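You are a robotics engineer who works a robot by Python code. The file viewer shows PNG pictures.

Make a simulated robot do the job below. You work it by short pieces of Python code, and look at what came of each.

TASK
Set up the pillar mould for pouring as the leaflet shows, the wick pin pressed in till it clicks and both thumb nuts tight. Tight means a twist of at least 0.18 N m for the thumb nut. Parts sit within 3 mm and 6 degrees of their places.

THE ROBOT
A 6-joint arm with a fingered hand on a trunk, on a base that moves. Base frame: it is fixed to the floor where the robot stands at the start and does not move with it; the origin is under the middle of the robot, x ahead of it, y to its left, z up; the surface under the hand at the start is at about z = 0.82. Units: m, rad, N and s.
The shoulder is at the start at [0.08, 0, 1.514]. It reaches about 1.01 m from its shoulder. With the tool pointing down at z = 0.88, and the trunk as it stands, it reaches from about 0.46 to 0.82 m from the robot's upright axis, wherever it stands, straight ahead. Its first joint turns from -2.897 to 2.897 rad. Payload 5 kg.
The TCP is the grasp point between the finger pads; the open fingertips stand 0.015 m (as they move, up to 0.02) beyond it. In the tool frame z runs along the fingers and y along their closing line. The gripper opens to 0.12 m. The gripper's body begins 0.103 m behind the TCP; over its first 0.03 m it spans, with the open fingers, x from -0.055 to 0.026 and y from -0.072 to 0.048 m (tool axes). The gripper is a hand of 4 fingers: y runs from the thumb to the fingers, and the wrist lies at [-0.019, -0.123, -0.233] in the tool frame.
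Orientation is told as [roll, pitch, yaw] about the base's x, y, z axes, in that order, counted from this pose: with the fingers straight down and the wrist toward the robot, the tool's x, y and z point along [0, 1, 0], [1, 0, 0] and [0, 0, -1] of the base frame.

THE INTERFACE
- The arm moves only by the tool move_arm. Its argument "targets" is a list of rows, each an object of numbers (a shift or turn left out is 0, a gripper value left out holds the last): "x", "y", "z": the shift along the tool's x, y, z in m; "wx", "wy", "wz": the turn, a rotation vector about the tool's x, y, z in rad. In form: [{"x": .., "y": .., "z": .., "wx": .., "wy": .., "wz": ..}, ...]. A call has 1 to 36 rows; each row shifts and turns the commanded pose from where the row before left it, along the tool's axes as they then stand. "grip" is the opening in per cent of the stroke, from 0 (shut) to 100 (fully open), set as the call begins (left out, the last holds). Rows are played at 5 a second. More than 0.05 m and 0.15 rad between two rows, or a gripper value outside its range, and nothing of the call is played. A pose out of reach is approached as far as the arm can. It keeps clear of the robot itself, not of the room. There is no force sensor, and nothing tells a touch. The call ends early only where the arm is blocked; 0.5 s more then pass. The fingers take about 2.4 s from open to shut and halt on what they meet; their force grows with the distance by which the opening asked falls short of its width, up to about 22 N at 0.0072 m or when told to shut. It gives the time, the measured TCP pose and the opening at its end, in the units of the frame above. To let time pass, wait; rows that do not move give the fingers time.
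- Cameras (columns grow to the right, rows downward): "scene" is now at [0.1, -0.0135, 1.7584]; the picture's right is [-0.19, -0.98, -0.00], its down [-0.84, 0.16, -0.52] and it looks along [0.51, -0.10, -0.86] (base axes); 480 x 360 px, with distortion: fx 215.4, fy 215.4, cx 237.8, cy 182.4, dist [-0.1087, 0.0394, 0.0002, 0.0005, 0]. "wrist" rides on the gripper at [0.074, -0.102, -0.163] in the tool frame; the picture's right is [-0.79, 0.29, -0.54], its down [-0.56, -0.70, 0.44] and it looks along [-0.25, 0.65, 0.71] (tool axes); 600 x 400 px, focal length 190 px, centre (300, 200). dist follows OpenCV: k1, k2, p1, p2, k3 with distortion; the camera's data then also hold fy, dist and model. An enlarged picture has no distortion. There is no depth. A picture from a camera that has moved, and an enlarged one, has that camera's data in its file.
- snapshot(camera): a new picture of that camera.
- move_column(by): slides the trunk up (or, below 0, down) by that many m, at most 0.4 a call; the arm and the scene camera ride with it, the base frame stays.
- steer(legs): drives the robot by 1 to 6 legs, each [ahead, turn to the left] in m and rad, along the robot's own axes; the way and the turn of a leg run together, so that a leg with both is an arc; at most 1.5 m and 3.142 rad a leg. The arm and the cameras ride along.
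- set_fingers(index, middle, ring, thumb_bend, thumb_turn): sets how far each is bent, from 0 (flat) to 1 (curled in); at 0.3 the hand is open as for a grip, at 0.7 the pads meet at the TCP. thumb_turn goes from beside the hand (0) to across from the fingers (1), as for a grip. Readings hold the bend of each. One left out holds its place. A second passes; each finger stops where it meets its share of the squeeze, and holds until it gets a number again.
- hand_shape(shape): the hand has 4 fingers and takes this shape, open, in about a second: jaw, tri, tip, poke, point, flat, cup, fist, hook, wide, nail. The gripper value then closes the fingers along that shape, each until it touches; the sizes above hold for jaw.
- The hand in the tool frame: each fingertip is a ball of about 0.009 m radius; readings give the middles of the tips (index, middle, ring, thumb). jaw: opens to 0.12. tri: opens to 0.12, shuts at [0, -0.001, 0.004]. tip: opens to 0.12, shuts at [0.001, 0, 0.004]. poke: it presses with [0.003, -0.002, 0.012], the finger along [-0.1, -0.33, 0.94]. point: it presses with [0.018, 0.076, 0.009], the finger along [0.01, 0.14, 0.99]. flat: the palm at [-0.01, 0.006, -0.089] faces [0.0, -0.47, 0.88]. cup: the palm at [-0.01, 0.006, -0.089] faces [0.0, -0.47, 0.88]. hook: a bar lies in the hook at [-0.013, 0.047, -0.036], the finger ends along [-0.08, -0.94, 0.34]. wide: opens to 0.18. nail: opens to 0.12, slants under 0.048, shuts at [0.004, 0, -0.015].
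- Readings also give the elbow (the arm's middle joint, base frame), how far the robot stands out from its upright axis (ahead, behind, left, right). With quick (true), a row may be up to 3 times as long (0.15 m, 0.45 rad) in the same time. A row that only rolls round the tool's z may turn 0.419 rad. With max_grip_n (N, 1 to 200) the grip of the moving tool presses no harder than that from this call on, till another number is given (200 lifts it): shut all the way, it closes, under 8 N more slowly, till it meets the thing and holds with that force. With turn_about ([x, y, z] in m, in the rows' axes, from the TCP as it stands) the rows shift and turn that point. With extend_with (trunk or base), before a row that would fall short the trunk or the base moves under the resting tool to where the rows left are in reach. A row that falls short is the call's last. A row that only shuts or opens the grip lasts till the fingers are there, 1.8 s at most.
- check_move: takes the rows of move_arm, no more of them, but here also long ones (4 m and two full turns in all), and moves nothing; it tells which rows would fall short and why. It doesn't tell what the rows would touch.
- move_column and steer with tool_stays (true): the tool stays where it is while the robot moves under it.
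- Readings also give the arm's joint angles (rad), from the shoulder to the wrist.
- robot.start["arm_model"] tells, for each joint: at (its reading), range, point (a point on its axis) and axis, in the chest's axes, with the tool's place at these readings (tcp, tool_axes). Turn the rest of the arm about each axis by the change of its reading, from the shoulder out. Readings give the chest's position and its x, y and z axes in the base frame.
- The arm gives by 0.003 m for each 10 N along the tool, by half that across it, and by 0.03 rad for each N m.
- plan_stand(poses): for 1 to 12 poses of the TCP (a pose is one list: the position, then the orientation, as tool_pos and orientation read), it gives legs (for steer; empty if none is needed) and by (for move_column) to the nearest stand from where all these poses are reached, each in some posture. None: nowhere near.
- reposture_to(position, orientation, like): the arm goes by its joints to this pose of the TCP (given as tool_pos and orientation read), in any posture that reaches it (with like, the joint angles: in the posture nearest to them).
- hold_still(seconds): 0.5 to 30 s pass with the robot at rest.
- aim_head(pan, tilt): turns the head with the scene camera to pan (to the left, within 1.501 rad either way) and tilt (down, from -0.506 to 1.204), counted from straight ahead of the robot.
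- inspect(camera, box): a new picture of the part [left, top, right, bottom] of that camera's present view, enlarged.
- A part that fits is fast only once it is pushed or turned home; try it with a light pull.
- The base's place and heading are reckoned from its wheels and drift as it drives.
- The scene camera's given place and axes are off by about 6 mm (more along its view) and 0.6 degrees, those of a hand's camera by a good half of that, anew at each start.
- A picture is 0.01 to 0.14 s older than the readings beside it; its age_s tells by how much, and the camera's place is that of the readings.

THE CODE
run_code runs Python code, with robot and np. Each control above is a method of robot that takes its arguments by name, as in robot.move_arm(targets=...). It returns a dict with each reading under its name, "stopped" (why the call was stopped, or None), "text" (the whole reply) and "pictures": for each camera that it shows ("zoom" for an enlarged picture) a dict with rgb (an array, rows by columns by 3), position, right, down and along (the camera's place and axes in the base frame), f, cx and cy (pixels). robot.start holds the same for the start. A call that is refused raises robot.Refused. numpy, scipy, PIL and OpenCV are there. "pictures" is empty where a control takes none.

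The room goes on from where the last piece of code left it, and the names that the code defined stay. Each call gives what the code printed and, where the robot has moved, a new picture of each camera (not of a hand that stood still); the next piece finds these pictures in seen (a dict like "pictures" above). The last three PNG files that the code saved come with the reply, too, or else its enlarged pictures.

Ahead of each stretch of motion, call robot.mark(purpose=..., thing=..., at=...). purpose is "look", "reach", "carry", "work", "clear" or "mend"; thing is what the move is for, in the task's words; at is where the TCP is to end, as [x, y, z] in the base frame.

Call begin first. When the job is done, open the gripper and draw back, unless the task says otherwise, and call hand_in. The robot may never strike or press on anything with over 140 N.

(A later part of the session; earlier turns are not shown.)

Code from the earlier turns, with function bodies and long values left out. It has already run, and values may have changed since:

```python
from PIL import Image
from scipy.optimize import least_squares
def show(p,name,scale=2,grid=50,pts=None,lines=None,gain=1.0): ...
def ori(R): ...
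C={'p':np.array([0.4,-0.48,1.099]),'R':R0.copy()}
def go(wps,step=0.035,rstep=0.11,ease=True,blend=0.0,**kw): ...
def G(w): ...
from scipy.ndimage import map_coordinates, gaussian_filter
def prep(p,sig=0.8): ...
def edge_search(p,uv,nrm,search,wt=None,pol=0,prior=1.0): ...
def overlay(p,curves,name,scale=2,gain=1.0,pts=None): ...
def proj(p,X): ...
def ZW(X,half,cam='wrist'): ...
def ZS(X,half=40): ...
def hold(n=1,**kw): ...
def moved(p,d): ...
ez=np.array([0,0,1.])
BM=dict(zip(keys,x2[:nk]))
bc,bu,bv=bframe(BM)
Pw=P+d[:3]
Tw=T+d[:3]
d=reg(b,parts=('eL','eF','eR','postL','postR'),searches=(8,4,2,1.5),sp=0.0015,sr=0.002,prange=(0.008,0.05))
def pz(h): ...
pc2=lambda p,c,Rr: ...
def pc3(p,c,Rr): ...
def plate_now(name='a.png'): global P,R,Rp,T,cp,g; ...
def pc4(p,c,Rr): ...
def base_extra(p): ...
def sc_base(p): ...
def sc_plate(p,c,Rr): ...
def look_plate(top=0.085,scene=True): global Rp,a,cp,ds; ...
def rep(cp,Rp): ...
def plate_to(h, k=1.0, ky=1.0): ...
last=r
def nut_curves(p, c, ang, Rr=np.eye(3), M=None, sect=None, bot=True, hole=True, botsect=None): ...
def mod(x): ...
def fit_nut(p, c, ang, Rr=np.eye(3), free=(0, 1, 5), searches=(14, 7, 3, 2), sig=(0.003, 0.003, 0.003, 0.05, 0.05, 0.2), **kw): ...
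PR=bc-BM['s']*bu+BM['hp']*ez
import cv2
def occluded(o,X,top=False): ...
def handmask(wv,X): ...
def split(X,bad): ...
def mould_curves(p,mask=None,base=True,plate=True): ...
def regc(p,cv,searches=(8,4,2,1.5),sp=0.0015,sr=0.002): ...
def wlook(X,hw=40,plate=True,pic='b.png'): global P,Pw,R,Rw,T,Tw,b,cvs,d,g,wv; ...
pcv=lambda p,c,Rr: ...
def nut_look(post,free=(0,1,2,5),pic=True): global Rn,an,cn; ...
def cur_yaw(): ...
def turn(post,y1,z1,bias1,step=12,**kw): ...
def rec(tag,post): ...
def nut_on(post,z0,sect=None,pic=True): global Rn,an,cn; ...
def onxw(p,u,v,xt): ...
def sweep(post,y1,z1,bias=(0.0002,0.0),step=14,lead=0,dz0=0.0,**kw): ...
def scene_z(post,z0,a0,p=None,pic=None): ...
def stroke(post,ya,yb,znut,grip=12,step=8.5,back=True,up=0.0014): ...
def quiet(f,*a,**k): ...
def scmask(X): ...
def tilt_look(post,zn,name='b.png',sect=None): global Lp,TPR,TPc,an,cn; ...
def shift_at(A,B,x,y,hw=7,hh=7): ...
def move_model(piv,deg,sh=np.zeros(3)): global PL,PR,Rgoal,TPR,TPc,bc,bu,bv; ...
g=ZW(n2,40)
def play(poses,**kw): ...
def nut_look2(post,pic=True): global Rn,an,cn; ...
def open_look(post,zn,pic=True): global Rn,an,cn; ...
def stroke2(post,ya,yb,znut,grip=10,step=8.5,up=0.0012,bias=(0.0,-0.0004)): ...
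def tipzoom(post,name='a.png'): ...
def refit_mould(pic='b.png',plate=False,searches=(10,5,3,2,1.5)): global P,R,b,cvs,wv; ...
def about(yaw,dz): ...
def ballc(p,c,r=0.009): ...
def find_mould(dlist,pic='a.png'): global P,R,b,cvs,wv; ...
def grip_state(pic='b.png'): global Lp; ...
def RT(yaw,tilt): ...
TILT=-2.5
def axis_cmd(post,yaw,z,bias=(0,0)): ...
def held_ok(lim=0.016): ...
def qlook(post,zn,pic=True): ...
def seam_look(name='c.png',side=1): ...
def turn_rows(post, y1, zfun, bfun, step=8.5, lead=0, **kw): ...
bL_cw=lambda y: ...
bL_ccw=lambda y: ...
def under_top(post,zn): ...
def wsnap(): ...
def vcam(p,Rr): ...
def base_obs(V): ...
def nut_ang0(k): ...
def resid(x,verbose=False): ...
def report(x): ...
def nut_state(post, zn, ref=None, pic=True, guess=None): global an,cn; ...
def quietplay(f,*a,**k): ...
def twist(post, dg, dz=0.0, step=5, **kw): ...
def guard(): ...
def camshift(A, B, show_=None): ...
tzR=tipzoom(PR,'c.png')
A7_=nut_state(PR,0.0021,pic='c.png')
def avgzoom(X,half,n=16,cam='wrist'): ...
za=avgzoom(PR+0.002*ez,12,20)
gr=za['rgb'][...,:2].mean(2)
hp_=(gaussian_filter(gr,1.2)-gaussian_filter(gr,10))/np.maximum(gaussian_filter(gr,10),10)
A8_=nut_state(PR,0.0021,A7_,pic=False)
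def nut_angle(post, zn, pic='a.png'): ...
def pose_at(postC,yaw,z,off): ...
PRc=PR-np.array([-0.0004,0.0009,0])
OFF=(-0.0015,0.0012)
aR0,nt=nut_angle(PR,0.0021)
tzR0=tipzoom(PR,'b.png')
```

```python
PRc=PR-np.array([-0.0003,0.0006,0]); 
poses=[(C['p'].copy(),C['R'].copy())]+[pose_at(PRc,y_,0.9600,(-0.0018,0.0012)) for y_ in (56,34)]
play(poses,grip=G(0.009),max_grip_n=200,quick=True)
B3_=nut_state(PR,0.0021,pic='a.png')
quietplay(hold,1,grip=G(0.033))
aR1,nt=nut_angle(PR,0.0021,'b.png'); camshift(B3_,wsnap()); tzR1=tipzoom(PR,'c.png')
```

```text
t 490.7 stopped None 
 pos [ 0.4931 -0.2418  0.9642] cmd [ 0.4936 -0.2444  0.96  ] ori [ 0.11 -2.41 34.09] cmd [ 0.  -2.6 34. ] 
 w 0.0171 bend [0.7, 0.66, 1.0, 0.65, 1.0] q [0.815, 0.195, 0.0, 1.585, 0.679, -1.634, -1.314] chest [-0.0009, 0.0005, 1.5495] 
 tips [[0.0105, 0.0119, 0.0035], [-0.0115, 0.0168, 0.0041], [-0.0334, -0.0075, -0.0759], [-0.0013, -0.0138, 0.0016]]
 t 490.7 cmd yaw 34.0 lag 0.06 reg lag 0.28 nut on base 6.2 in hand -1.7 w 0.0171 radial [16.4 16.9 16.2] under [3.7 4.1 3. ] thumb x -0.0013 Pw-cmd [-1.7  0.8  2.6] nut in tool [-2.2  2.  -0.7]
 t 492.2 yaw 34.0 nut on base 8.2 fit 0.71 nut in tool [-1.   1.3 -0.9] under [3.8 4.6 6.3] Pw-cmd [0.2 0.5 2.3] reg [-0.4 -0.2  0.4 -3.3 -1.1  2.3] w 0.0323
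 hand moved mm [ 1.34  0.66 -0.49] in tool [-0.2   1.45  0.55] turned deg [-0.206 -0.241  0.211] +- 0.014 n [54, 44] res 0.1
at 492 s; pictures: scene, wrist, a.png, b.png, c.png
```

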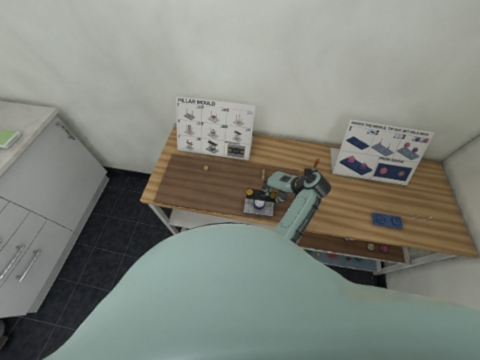

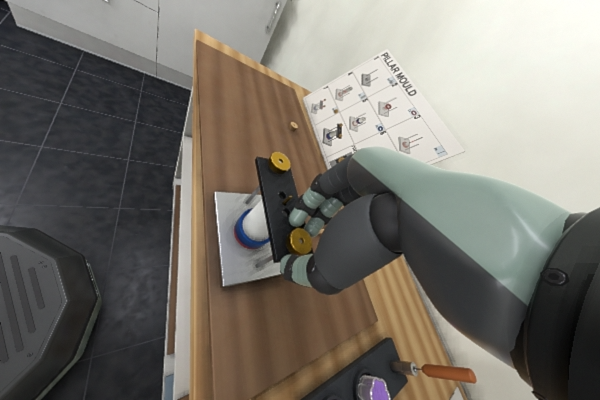

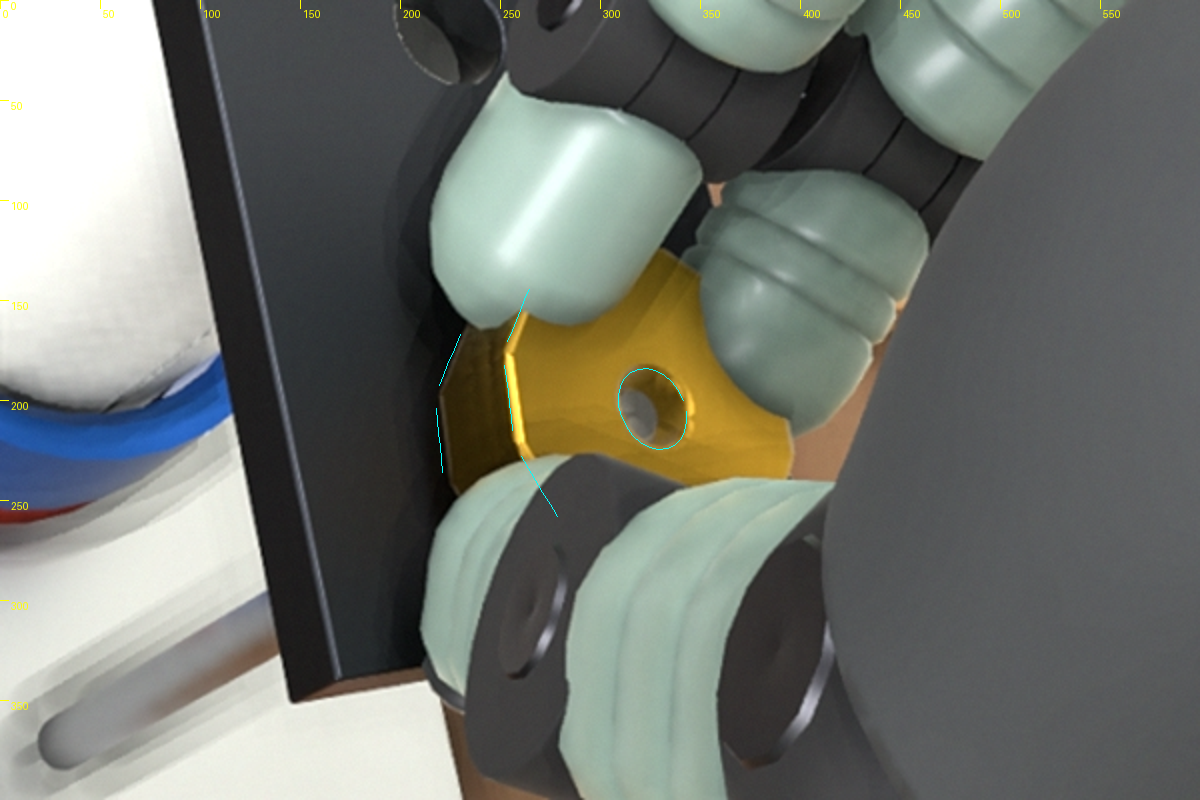

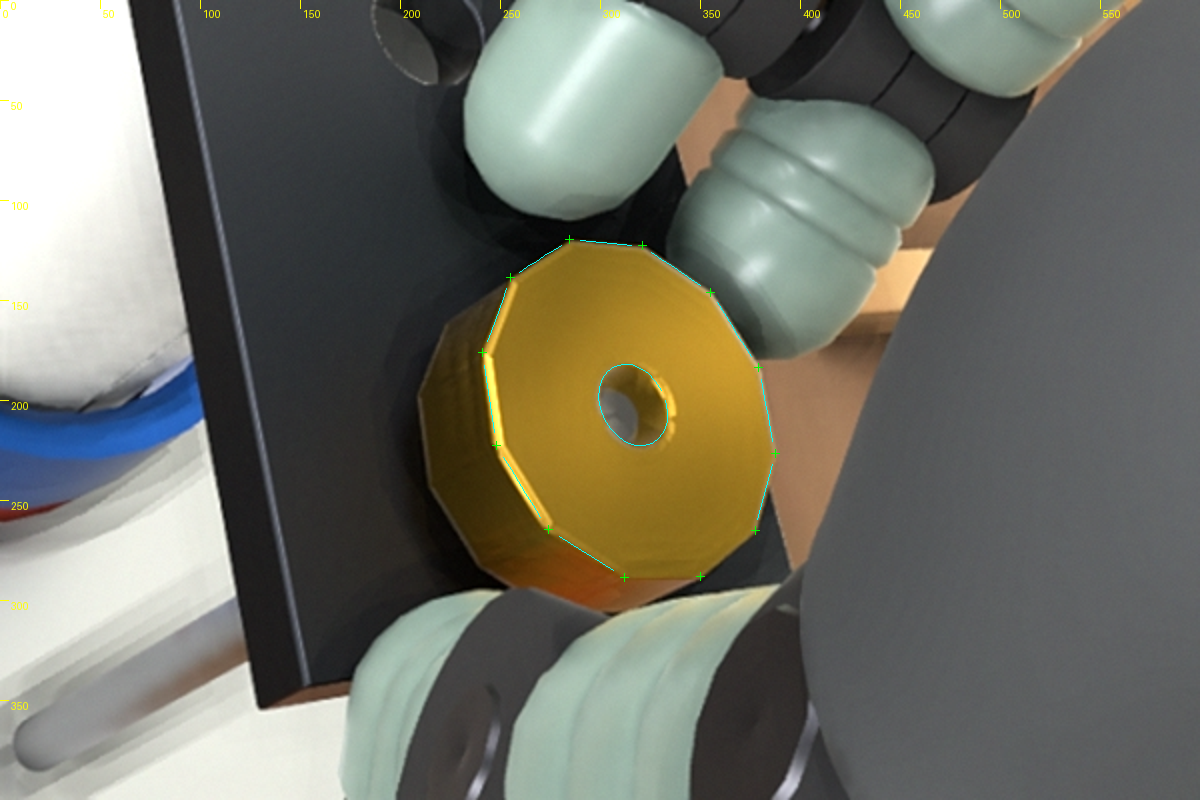

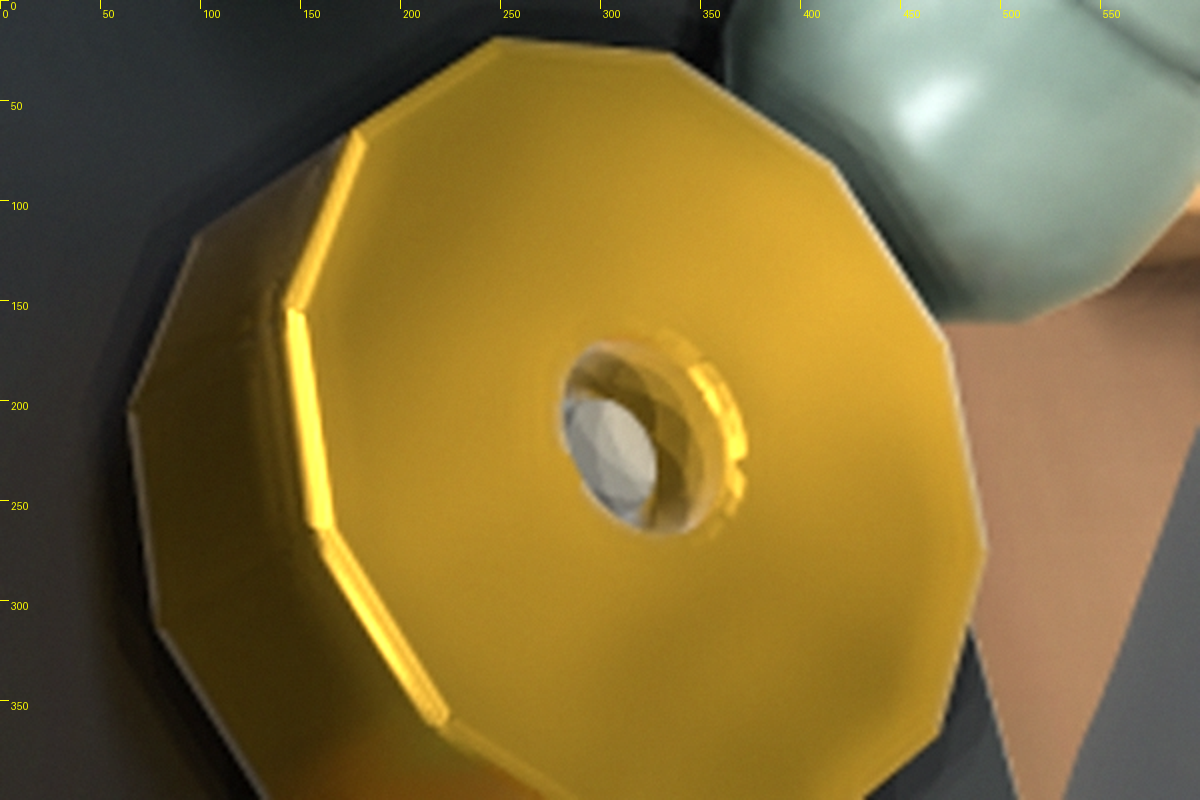

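```python
def tip_gap(z_):
    # mean run from the post tip's far edge to the hole's far edge is too fine to click; keep the picture instead
    return z_
HISTR=[(78,aR0),(34,aR1)]
def brisk(post,postC,y0,y1,z,zn,off=(-0.0018,0.0012),ask=0.008,rows=2):
    ys=np.linspace(y0,y1,rows+1)[1:]
    quietplay(play,[(C['p'].copy(),C['R'].copy())]+[pose_at(postC,y_,z,off) for y_ in ys],grip=G(ask),max_grip_n=200,quick=True)
    t_=np.array(last['fingertips'])*1000; print(' twisted: w',last['width'],'I',t_[0],'M',t_[1],'T',t_[3],'pos-cmd',((np.array(last['tool_pos'])-C['p'])*1000).round(1))
    guard()
quietplay(go,[pose_at(PRc,78,0.9603,OFF)],rstep=0.145)
a_,nt=nut_angle(PR,0.0021,None); HISTR.append((78,a_))
brisk(PR,PRc,78,34,0.9600,0.0021); B3_=nut_state(PR,0.0021,pic='a.png')
quietplay(hold,1,grip=G(0.033))
a_,nt=nut_angle(PR,0.0021,'b.png'); HISTR.append((34,a_)); camshift(B3_,wsnap()); tzR2=tipzoom(PR,'c.png')
```

```text
t 494.0 yaw 78.0 nut on base 7.4 fit 0.84 nut in tool [-1.8  1.4 -0.2] under [3.  4.2 5.5] Pw-cmd [0.  1.2 2.8] reg [ 0.5  0.5  1.9 -3.4 -0.2  2.2] w 0.0332
 twisted: w 0.0132 I [10.7 13.2  2.6] M [-11.7  16.3   4.5] T [ -3.8 -14.7   1.9] pos-cmd [-0.6  0.9  2.5]
 t 495.8 cmd yaw 34.0 lag 0.20 reg lag 0.33 nut on base 22.0 in hand 14.1 w 0.0132 radial [16.7 16.8 17.3] under [3.1 4.7 3.5] thumb x -0.0038 Pw-cmd [-1.5  0.2  2.3] nut in tool [-1.5  2.2 -0.9]
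 t 497.3 yaw 34.0 nut on base 23.8 fit 0.84 nut in tool [-1.7  1.1 -1.1] under [4.9 5.6 5.6] Pw-cmd [-0.4  1.3  2.2] reg [-1.  -1.4  0.2 -3.4 -3.4  1.7] w 0.0336
 hand moved mm [ 0.92  0.57 -0.19] in tool [-0.04  1.07  0.24] turned deg [-0.056 -0.196  0.136] +- 0.011 n [52, 59] res 0.094
at 498 s; pictures: scene, wrist, a.png, b.png, c.png
```

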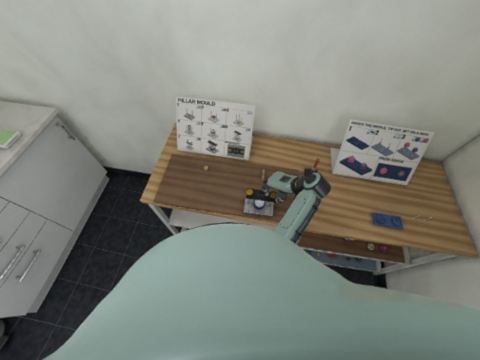

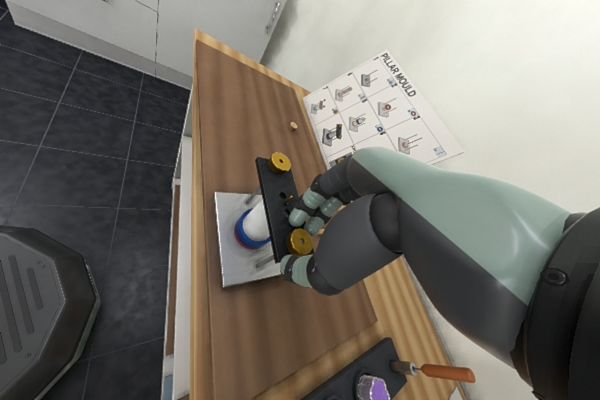

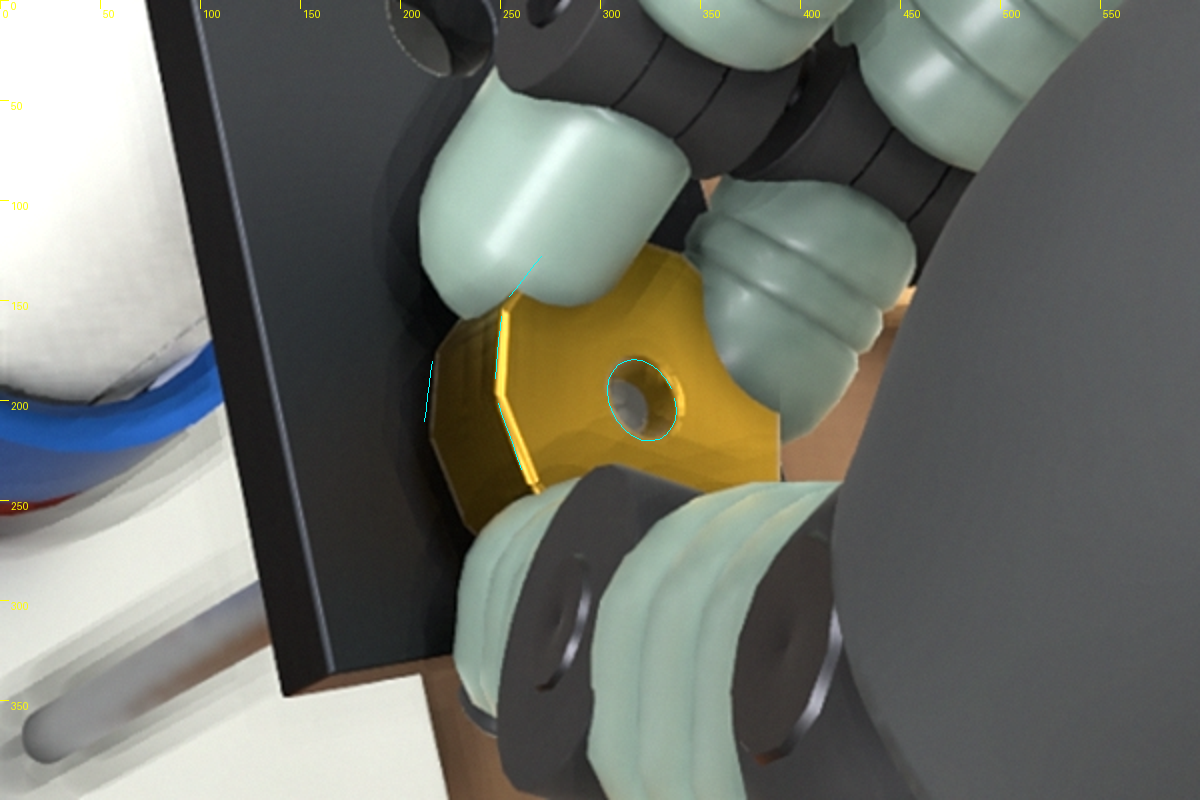

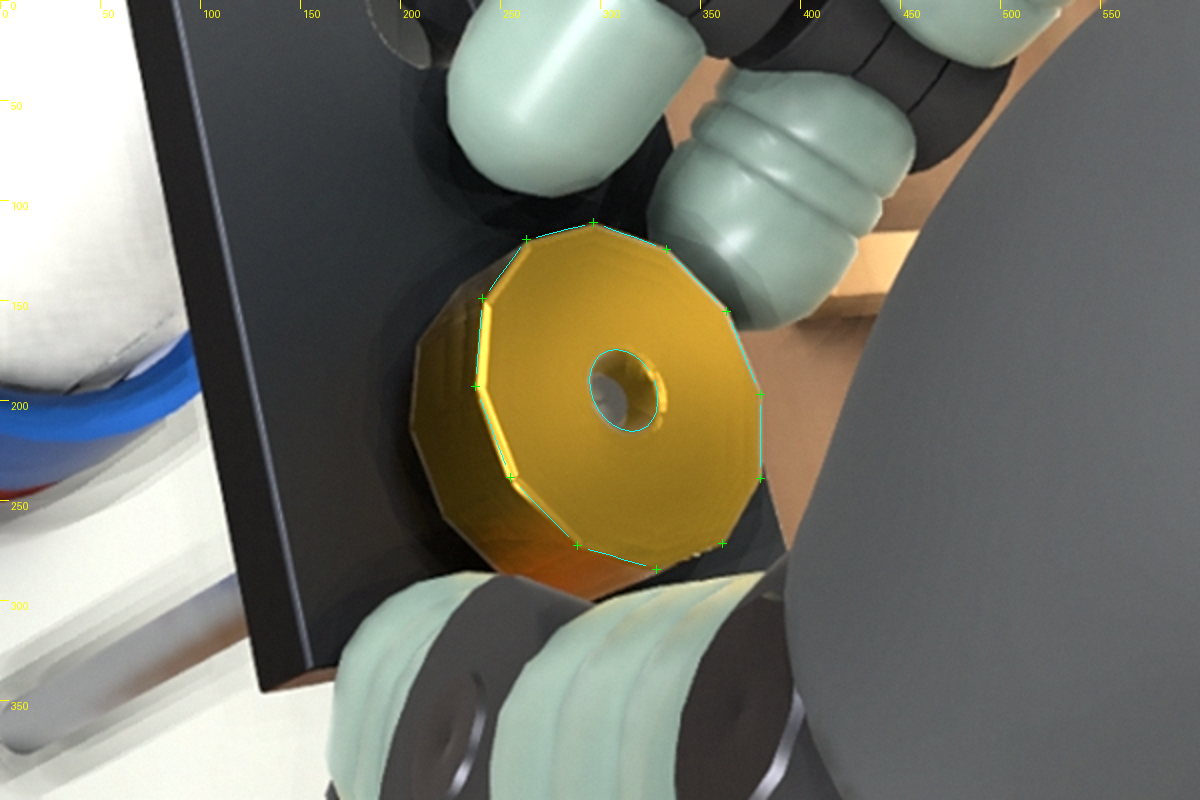

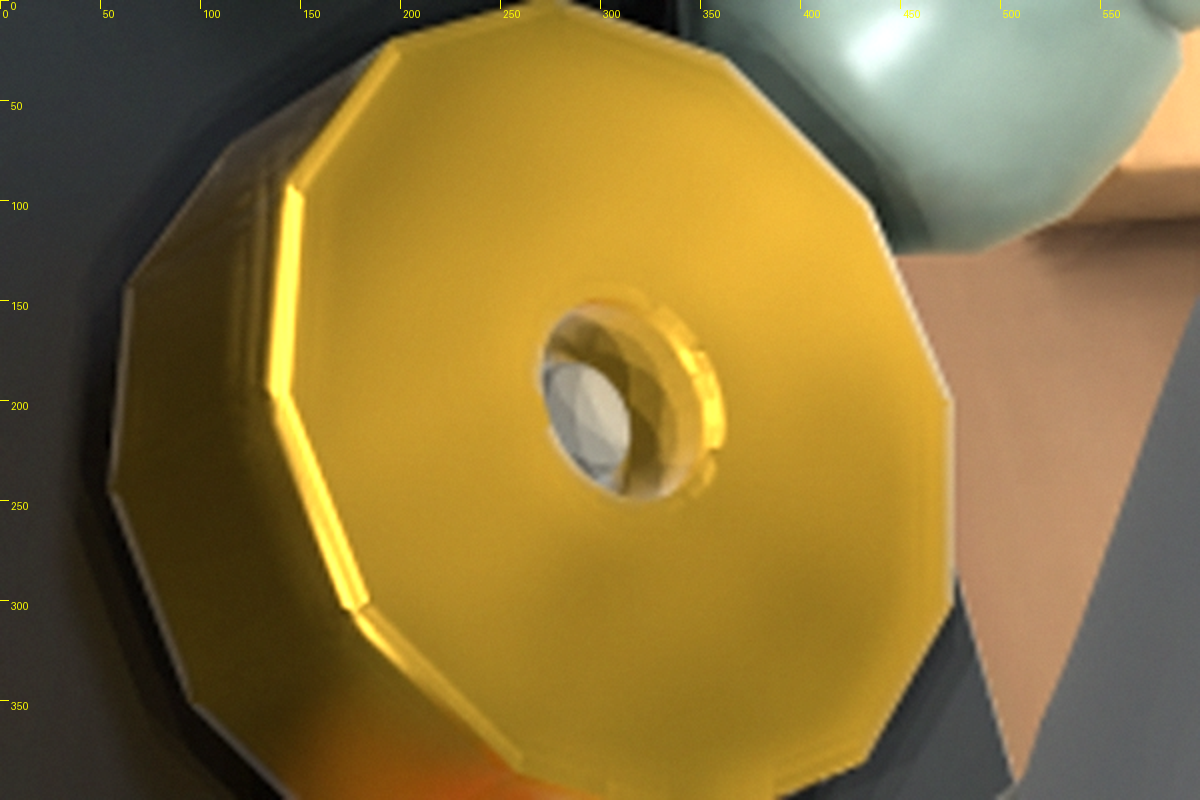

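```python
def tip_fit(z_,post,zn):
    prep(z_); top=post+zn*ez; best=None
    for a0 in np.radians([0,7.5,15,22.5]):
        c_,a_,_=quiet(fit_nut,z_,top,a0,free=(0,1,5),sig=(0.002,0.002,0.003,0.03,0.03,0.2),searches=(30,14,6,3),sect=[(-69,21),(-180,-69),(130,180)],bot=False,hole=False)
        sc=np.mean(np.concatenate([np.linalg.norm(edge_search(z_,uv,nn,5.0)[0]-uv,axis=1) for X in fit_nut.cv for uv in [proj(z_,X)] for t_ in [np.gradient(uv,axis=0)] for nn in [np.stack([t_[:,1],-t_[:,0]],-1)/np.linalg.norm(t_,axis=1)[:,None]]]))
        if best is None or sc<best[0]: best=(sc,c_,a_,fit_nut.cv)
    sc,c_,a_,cv=best
    # the tip's far rim, by colour: grey against brass
    o=z_['position']; az=np.arctan2(*(c_-o)[[1,0]]); th_=az+np.radians(np.linspace(-55,55,23))
    rgb=np.asarray(z_['rgb']).astype(float); blue=gaussian_filter(rgb[...,2],0.8)
    x_=np.array([zn])
    for sr in (12,6,3):
        cur_=lambda dz:c_-dz*ez+0.0020*np.stack([np.cos(th_),np.sin(th_),0*th_],-1)
        uv=proj(z_,cur_(x_[0])); nn=uv-proj(z_,(c_-x_[0]*ez)[None]); nn/=np.linalg.norm(nn,axis=1)[:,None]
        ss=np.linspace(-sr,sr,81); pr=np.array([map_coordinates(blue,[(u[1]+n_[1]*ss),(u[0]+n_[0]*ss)],order=3) for u,n_ in zip(uv,nn)])
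        e_=uv+nn*ss[np.argmin(np.gradient(pr,axis=1),axis=1)][:,None]
        x_=least_squares(lambda y:((proj(z_,cur_(y[0]))-e_)*nn).sum(1),x_,x_scale=1e-3,loss='soft_l1',f_scale=0.3).x
    return x_[0]*1000,(np.degrees(a_)-np.degrees(BM['yaw']))%30,c_,sc
for nm,z_ in (('open50',tzR),('open78',tzR0),('tw1',tzR1),('tw2',tzR2),('tw2b',tipzoom(PR,'c.png')),('tw2c',tipzoom(PR,'c.png'))):
    r_=tip_fit(z_,PR,0.0018); print(nm,round(r_[0],3),round(r_[1],1),round(r_[3],2))
def rectify(z_,c_,n=400,half=0.015):
    u_,v_=np.meshgrid(np.linspace(-half,half,n),np.linspace(half,-half,n)); X=c_+np.stack([u_,v_,0*u_],-1); uv=proj(z_,X.reshape(-1,3))
    gr=np.asarray(z_['rgb']).astype(float)[...,:2].mean(2); im=map_coordinates(gr,[uv[:,1],uv[:,0]],order=1).reshape(n,n); m_=(np.hypot(u_,v_)<0.0125)&(np.hypot(u_,v_)>0.0045)
    return np.log(np.maximum(im,1)),m_
ims=[]
for z_ in (tzR1,tzR2,avgzoom(PR+0.002*ez,12,12)):
    z_=dict(z_); 
    if 'gray' in z_: pass
    c_=tip_fit(z_,PR,0.0018)[2]; im,m_=rectify(z_,c_); f_=lambda s_:gaussian_filter(im*m_,s_)/np.maximum(gaussian_filter(m_*1.0,s_),1e-3)
    ims.append(np.clip(128+(f_(2.5)-f_(14))*m_*9000,0,255))
Image.fromarray(np.hstack(ims).astype(np.uint8)).save('a.png')
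```

```text
open50 2.538 0.2 1.29
open78 2.683 1.9 1.32
tw1 2.496 8.4 1.5
tw2 2.663 24.2 1.27
tw2b 2.661 24.1 1.27
tw2c 2.661 24.0 1.26
at 498 s; pictures: c.png, a.png
```

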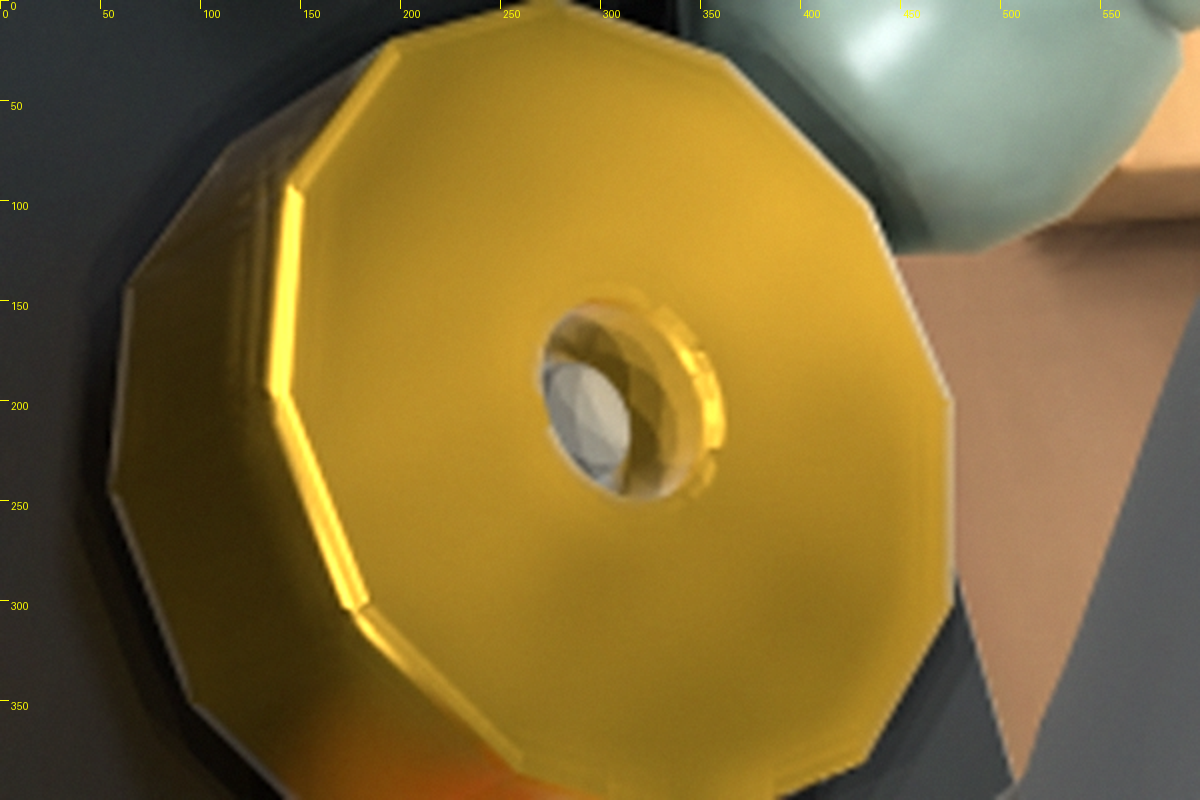

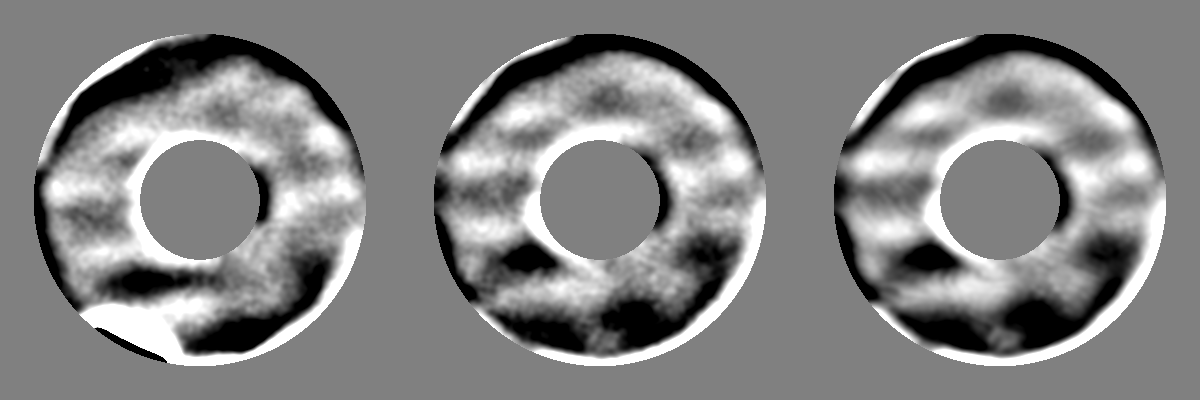

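```python
quietplay(go,[pose_at(PRc,79.5,0.9603,OFF)],rstep=0.145)
a0_,nt=nut_angle(PR,0.0021,None); HISTR.append((79.5,a0_))
brisk(PR,PRc,79.5,28.5,0.9600,0.0021,off=(-0.0022,0.0012)); B3_=nut_state(PR,0.0021,pic='a.png')
quietplay(hold,1,grip=G(0.033))
a_,nt=nut_angle(PR,0.0021,'b.png'); HISTR.append((28.5,a_)); camshift(B3_,wsnap()); print('advance mod 30',(a0_-a_)%30)
show(ZS(bc+[0,0,0.07],36),'c.png',2,gain=1.3)
```

```text
t 499.9 yaw 79.5 nut on base 24.5 fit 0.69 nut in tool [-2.1  0.7 -0.7] under [4.4 4.  5.1] Pw-cmd [-0.5  1.9  2.3] reg [ 0.1  0.1  1.3 -2.2 -1.3  1.5] w 0.0336
 twisted: w 0.0114 I [11.7 10.1  3.7] M [-11.9  16.6   5.6] T [ -1.7 -15.2   3.4] pos-cmd [-0.8  3.7  2.8]
Traceback (most recent call last):
  File "code215", line 3, in <module>
    brisk(PR,PRc,79.5,28.5,0.9600,0.0021,off=(-0.0022,0.0012)); B3_=nut_state(PR,0.0021,pic='a.png')
    ~~~~~^^^^^^^^^^^^^^^^^^^^^^^^^^^^^^^^^^^^^^^^^^^^^^^^^^^^^
  File "code213", line 9, in brisk
    guard()
    ~~~~~^^
  File "code204", line 9, in guard
    if last['width']<0.0115 or abs(t_[3,0])>0.0065 or np.linalg.norm(np.array(last['tool_pos'])-C['p'])>0.007: raise RuntimeError('guard: %s %s'%(last['width'],t_[3]))
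                                                                                                               ^^^^^^^^^^^^^^^^^^^^^^^^^^^^^^^^^^^^^^^^^^^^^^^^^^^^^^^^
RuntimeError: guard: 0.0114 [-0.0017 -0.0152  0.0034]
at 502 s; pictures: scene, wrist, 1473_zoom.png, 1475_zoom.png
```

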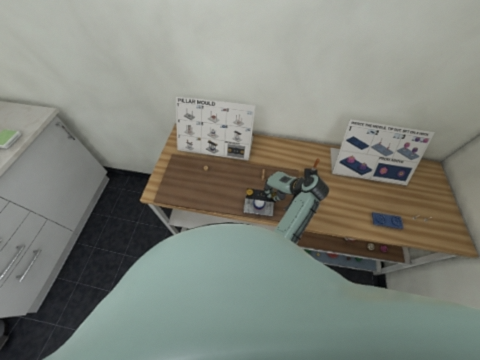

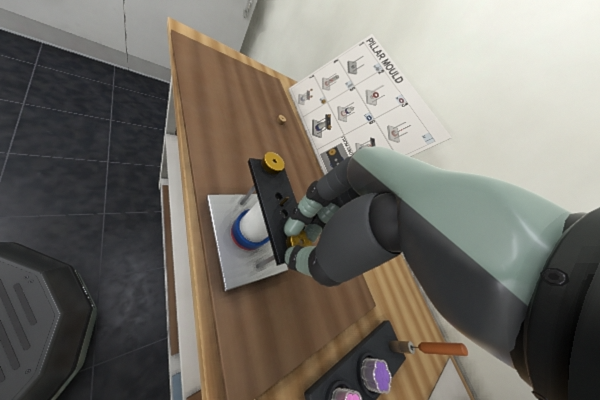

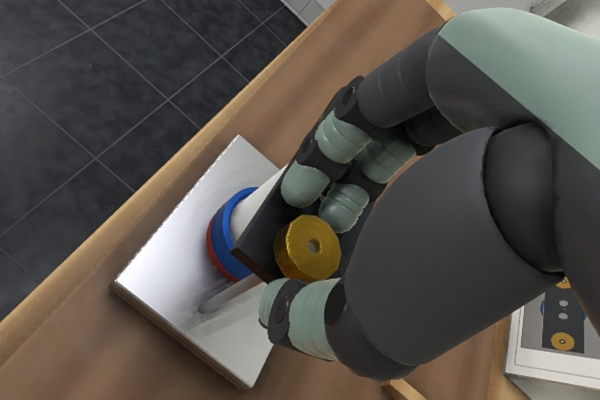

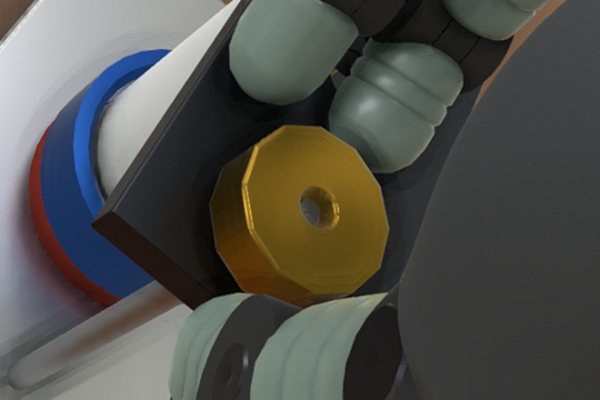

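```python
B3_=nut_state(PR,0.0021,pic='a.png')
quietplay(hold,1,grip=G(0.033))
a_,nt=nut_angle(PR,0.0021,'b.png'); HISTR.append((28.5,a_)); camshift(B3_,wsnap()); print('advance mod 30',(a0_-a_)%30)
show(ZS(bc+[0,0,0.07],36),'c.png',2,gain=1.3); print(tip_fit(moved(ZW(PR+0.002*ez,12),d),PR,0.0018)[:2])
```

```text
t 501.7 cmd yaw 28.5 lag 0.30 reg lag 0.49 nut on base 6.5 in hand 3.9 w 0.0114 radial [17.3 17.8 16.4] under [3.  4.4 3.8] thumb x -0.0017 Pw-cmd [-0.7  1.4  3.6] nut in tool [-2.3  1.1  0.4]
 t 503.4 yaw 28.5 nut on base 7.5 fit 0.76 nut in tool [-2.1  1.1 -1.4] under [5.3 3.9 6.4] Pw-cmd [-0.1  1.3  1.8] reg [-0.7 -0.6 -0.3 -3.7 -1.1  1.5] w 0.0333
 hand moved mm [ 0.42  0.7  -1.26] in tool [0.41 0.65 1.29] turned deg [-0.057  0.021 -0.05 ] +- 0.01 n [68, 51] res 0.101
advance mod 30 17.064885708150996
(np.float64(2.6008747240390973), np.float64(7.3636774819455155))
at 503 s; pictures: scene, wrist, a.png, b.png, c.png
```

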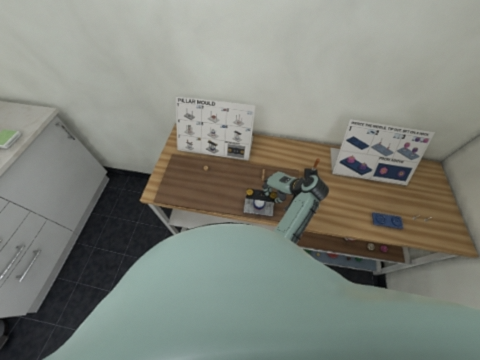

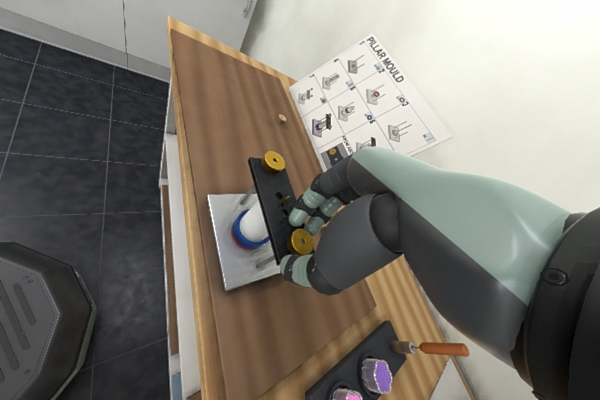

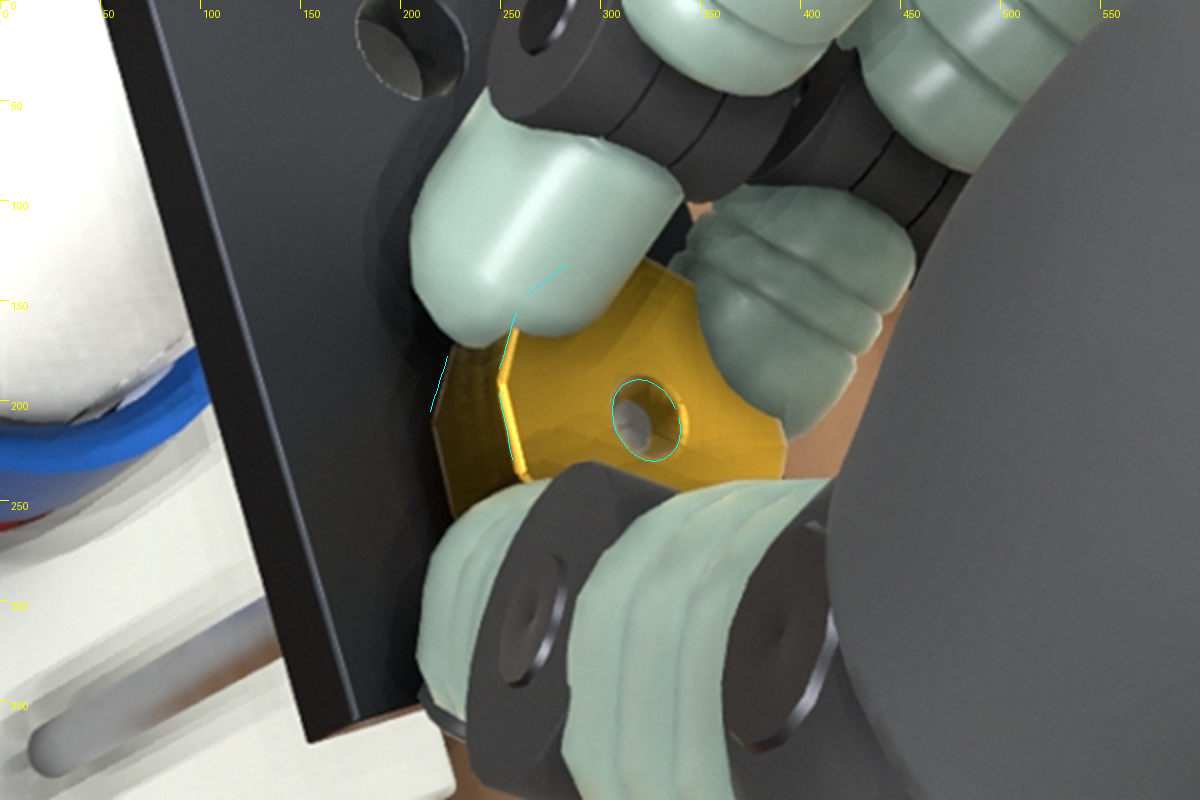

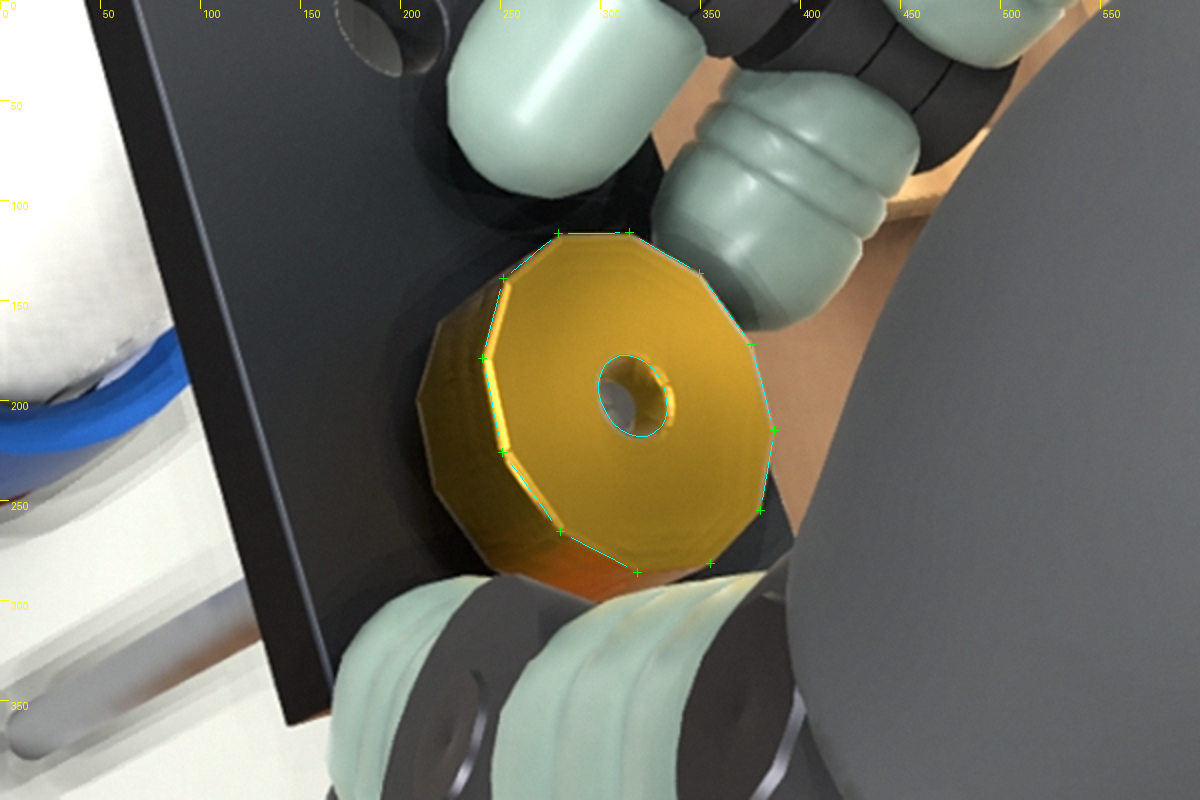

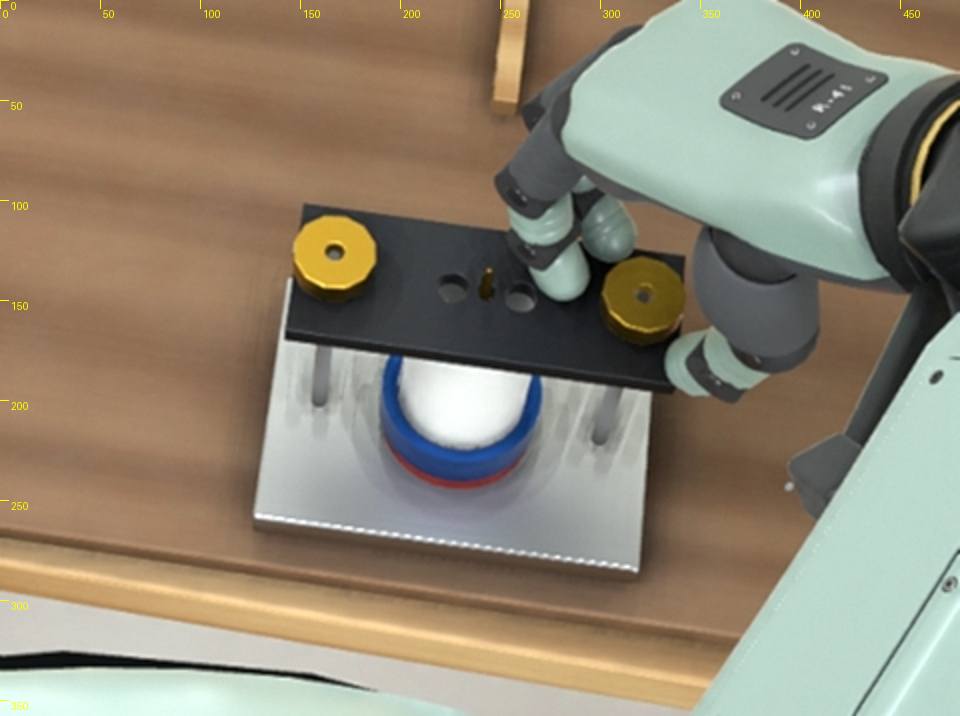

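```python
def corner_angle(post,zn,pic=None):
    # closed hand: the corner between the two lit rim edges, against the hole's centre
    quiet(wlook,post,45,pic=None); z_=moved(ZW(post+zn*ez,16),d); prep(z_); best=None
    for a0 in np.radians([0,7.5,15,22.5]):
        c_,a_,_=quiet(fit_nut,z_,post+zn*ez,a0,free=(0,1,5),sig=(0.002,0.002,0.003,0.03,0.03,0.2),searches=(26,12,6,3),sect=[(-50,8)],bot=False)
        sc=np.mean(np.concatenate([np.linalg.norm(edge_search(z_,uv,nn,5.0)[0]-uv,axis=1) for X in fit_nut.cv for uv in [proj(z_,X)] for t_ in [np.gradient(uv,axis=0)] for nn in [np.stack([t_[:,1],-t_[:,0]],-1)/np.linalg.norm(t_,axis=1)[:,None]]]))
        if best is None or sc<best[0]: best=(sc,c_,a_,fit_nut.cv)
    sc,c_,a_,cv=best; cor_=[c_+0.0137*np.array([np.cos(a_+k*np.pi/6),np.sin(a_+k*np.pi/6),0]) for k in range(12)]
    if pic: overlay(z_,cv,pic,gain=1.5,pts=cor_)
    print(' t',last['t'],'yaw %.1f'%cur_yaw(),'lag %.2f'%((np.degrees(ori(Rw))[2]-cur_yaw()+180)%360-180),'nut on base %.1f'%((np.degrees(a_)-np.degrees(BM['yaw']))%30),'w',last['width'],'tips',(np.array(last['fingertips'])[[0,1,3]]*1000).round(1).tolist(),'nut in tool',((c_-Pw)@Rw*1000).round(1),'Pw-cmd',((Pw-C['p'])*1000).round(1))
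    return wsnap()
def guard():
    t_=np.array(last['fingertips']); gap=(t_[0,1]+t_[1,1])/2-t_[3,1]
    if gap<0.024 or abs(t_[3,0])>0.0065 or np.linalg.norm(np.array(last['tool_pos'])-C['p'])>0.007: raise RuntimeError('guard: %s %s'%(last['width'],t_))
quietplay(go,[pose_at(PRc,68,0.9603,(-0.0014,0.0014))],rstep=0.145)
a0_,nt=nut_angle(PR,0.0021,None); E0=corner_angle(PR,0.0021)
quietplay(hold,1,grip=G(0.008),max_grip_n=200); E1=corner_angle(PR,0.0021,'a.png'); camshift(E0,E1); guard()
quietplay(play,[pose_at(PRc,y_,0.9602,(-0.0016,0.0014)) for y_ in (64.5,59.5,56)]); E2=corner_angle(PR,0.0021,'b.png'); guard()
quietplay(play,[pose_at(PRc,y_,0.9602,(-0.0019,0.0014)) for y_ in (52.5,47.5,44)]); E3=corner_angle(PR,0.0021,'c.png'); guard()
```

```text
t 505.3 yaw 68.0 nut on base 7.5 fit 0.68 nut in tool [-1.3  0.9  0.2] under [3.7 2.3 5.4] Pw-cmd [-0.1  1.3  3.2] reg [-0.2 -0.3  0.8 -0.7 -3.1  3.2] w 0.0338
 t 505.3 yaw 68.0 lag 0.37 nut on base 6.3 w 0.0338 tips [[12.7, 26.3, 4.9], [-11.2, 25.7, 3.7], [0.3, -26.4, 4.4]] nut in tool [-1.1  0.5  0.2] Pw-cmd [-0.1  1.3  3.2]
 t 506.6 yaw 68.0 lag 0.10 nut on base 5.1 w 0.0218 tips [[10.2, 18.3, 4.0], [-10.7, 19.3, 4.0], [0.3, -18.6, 2.9]] nut in tool [-0.7  1.5 -0.5] Pw-cmd [-0.2  0.4  2.4]
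 hand moved mm [-0.05 -0.75 -0.41] in tool [-0.23 -0.73  0.37] turned deg [-0.055  0.079 -0.166] +- 0.006 n [18, 80] res 0.058
 t 507.6 yaw 56.0 lag 0.64 nut on base 6.1 w 0.0207 tips [[11.5, 17.0, 3.6], [-11.0, 19.6, 3.9], [-2.5, -18.8, 2.2]] nut in tool [-2.   1.6 -0.5] Pw-cmd [-1.1  0.8  2.5]
 t 508.5 yaw 44.0 lag 1.07 nut on base 25.8 w 0.0204 tips [[11.5, 17.0, 3.6], [-11.0, 19.6, 3.9], [-2.5, -18.8, 2.2]] nut in tool [-2.1  1.8  0. ] Pw-cmd [-1.1  0.8  3.1]
at 508 s; pictures: scene, wrist, a.png, b.png, c.png
```

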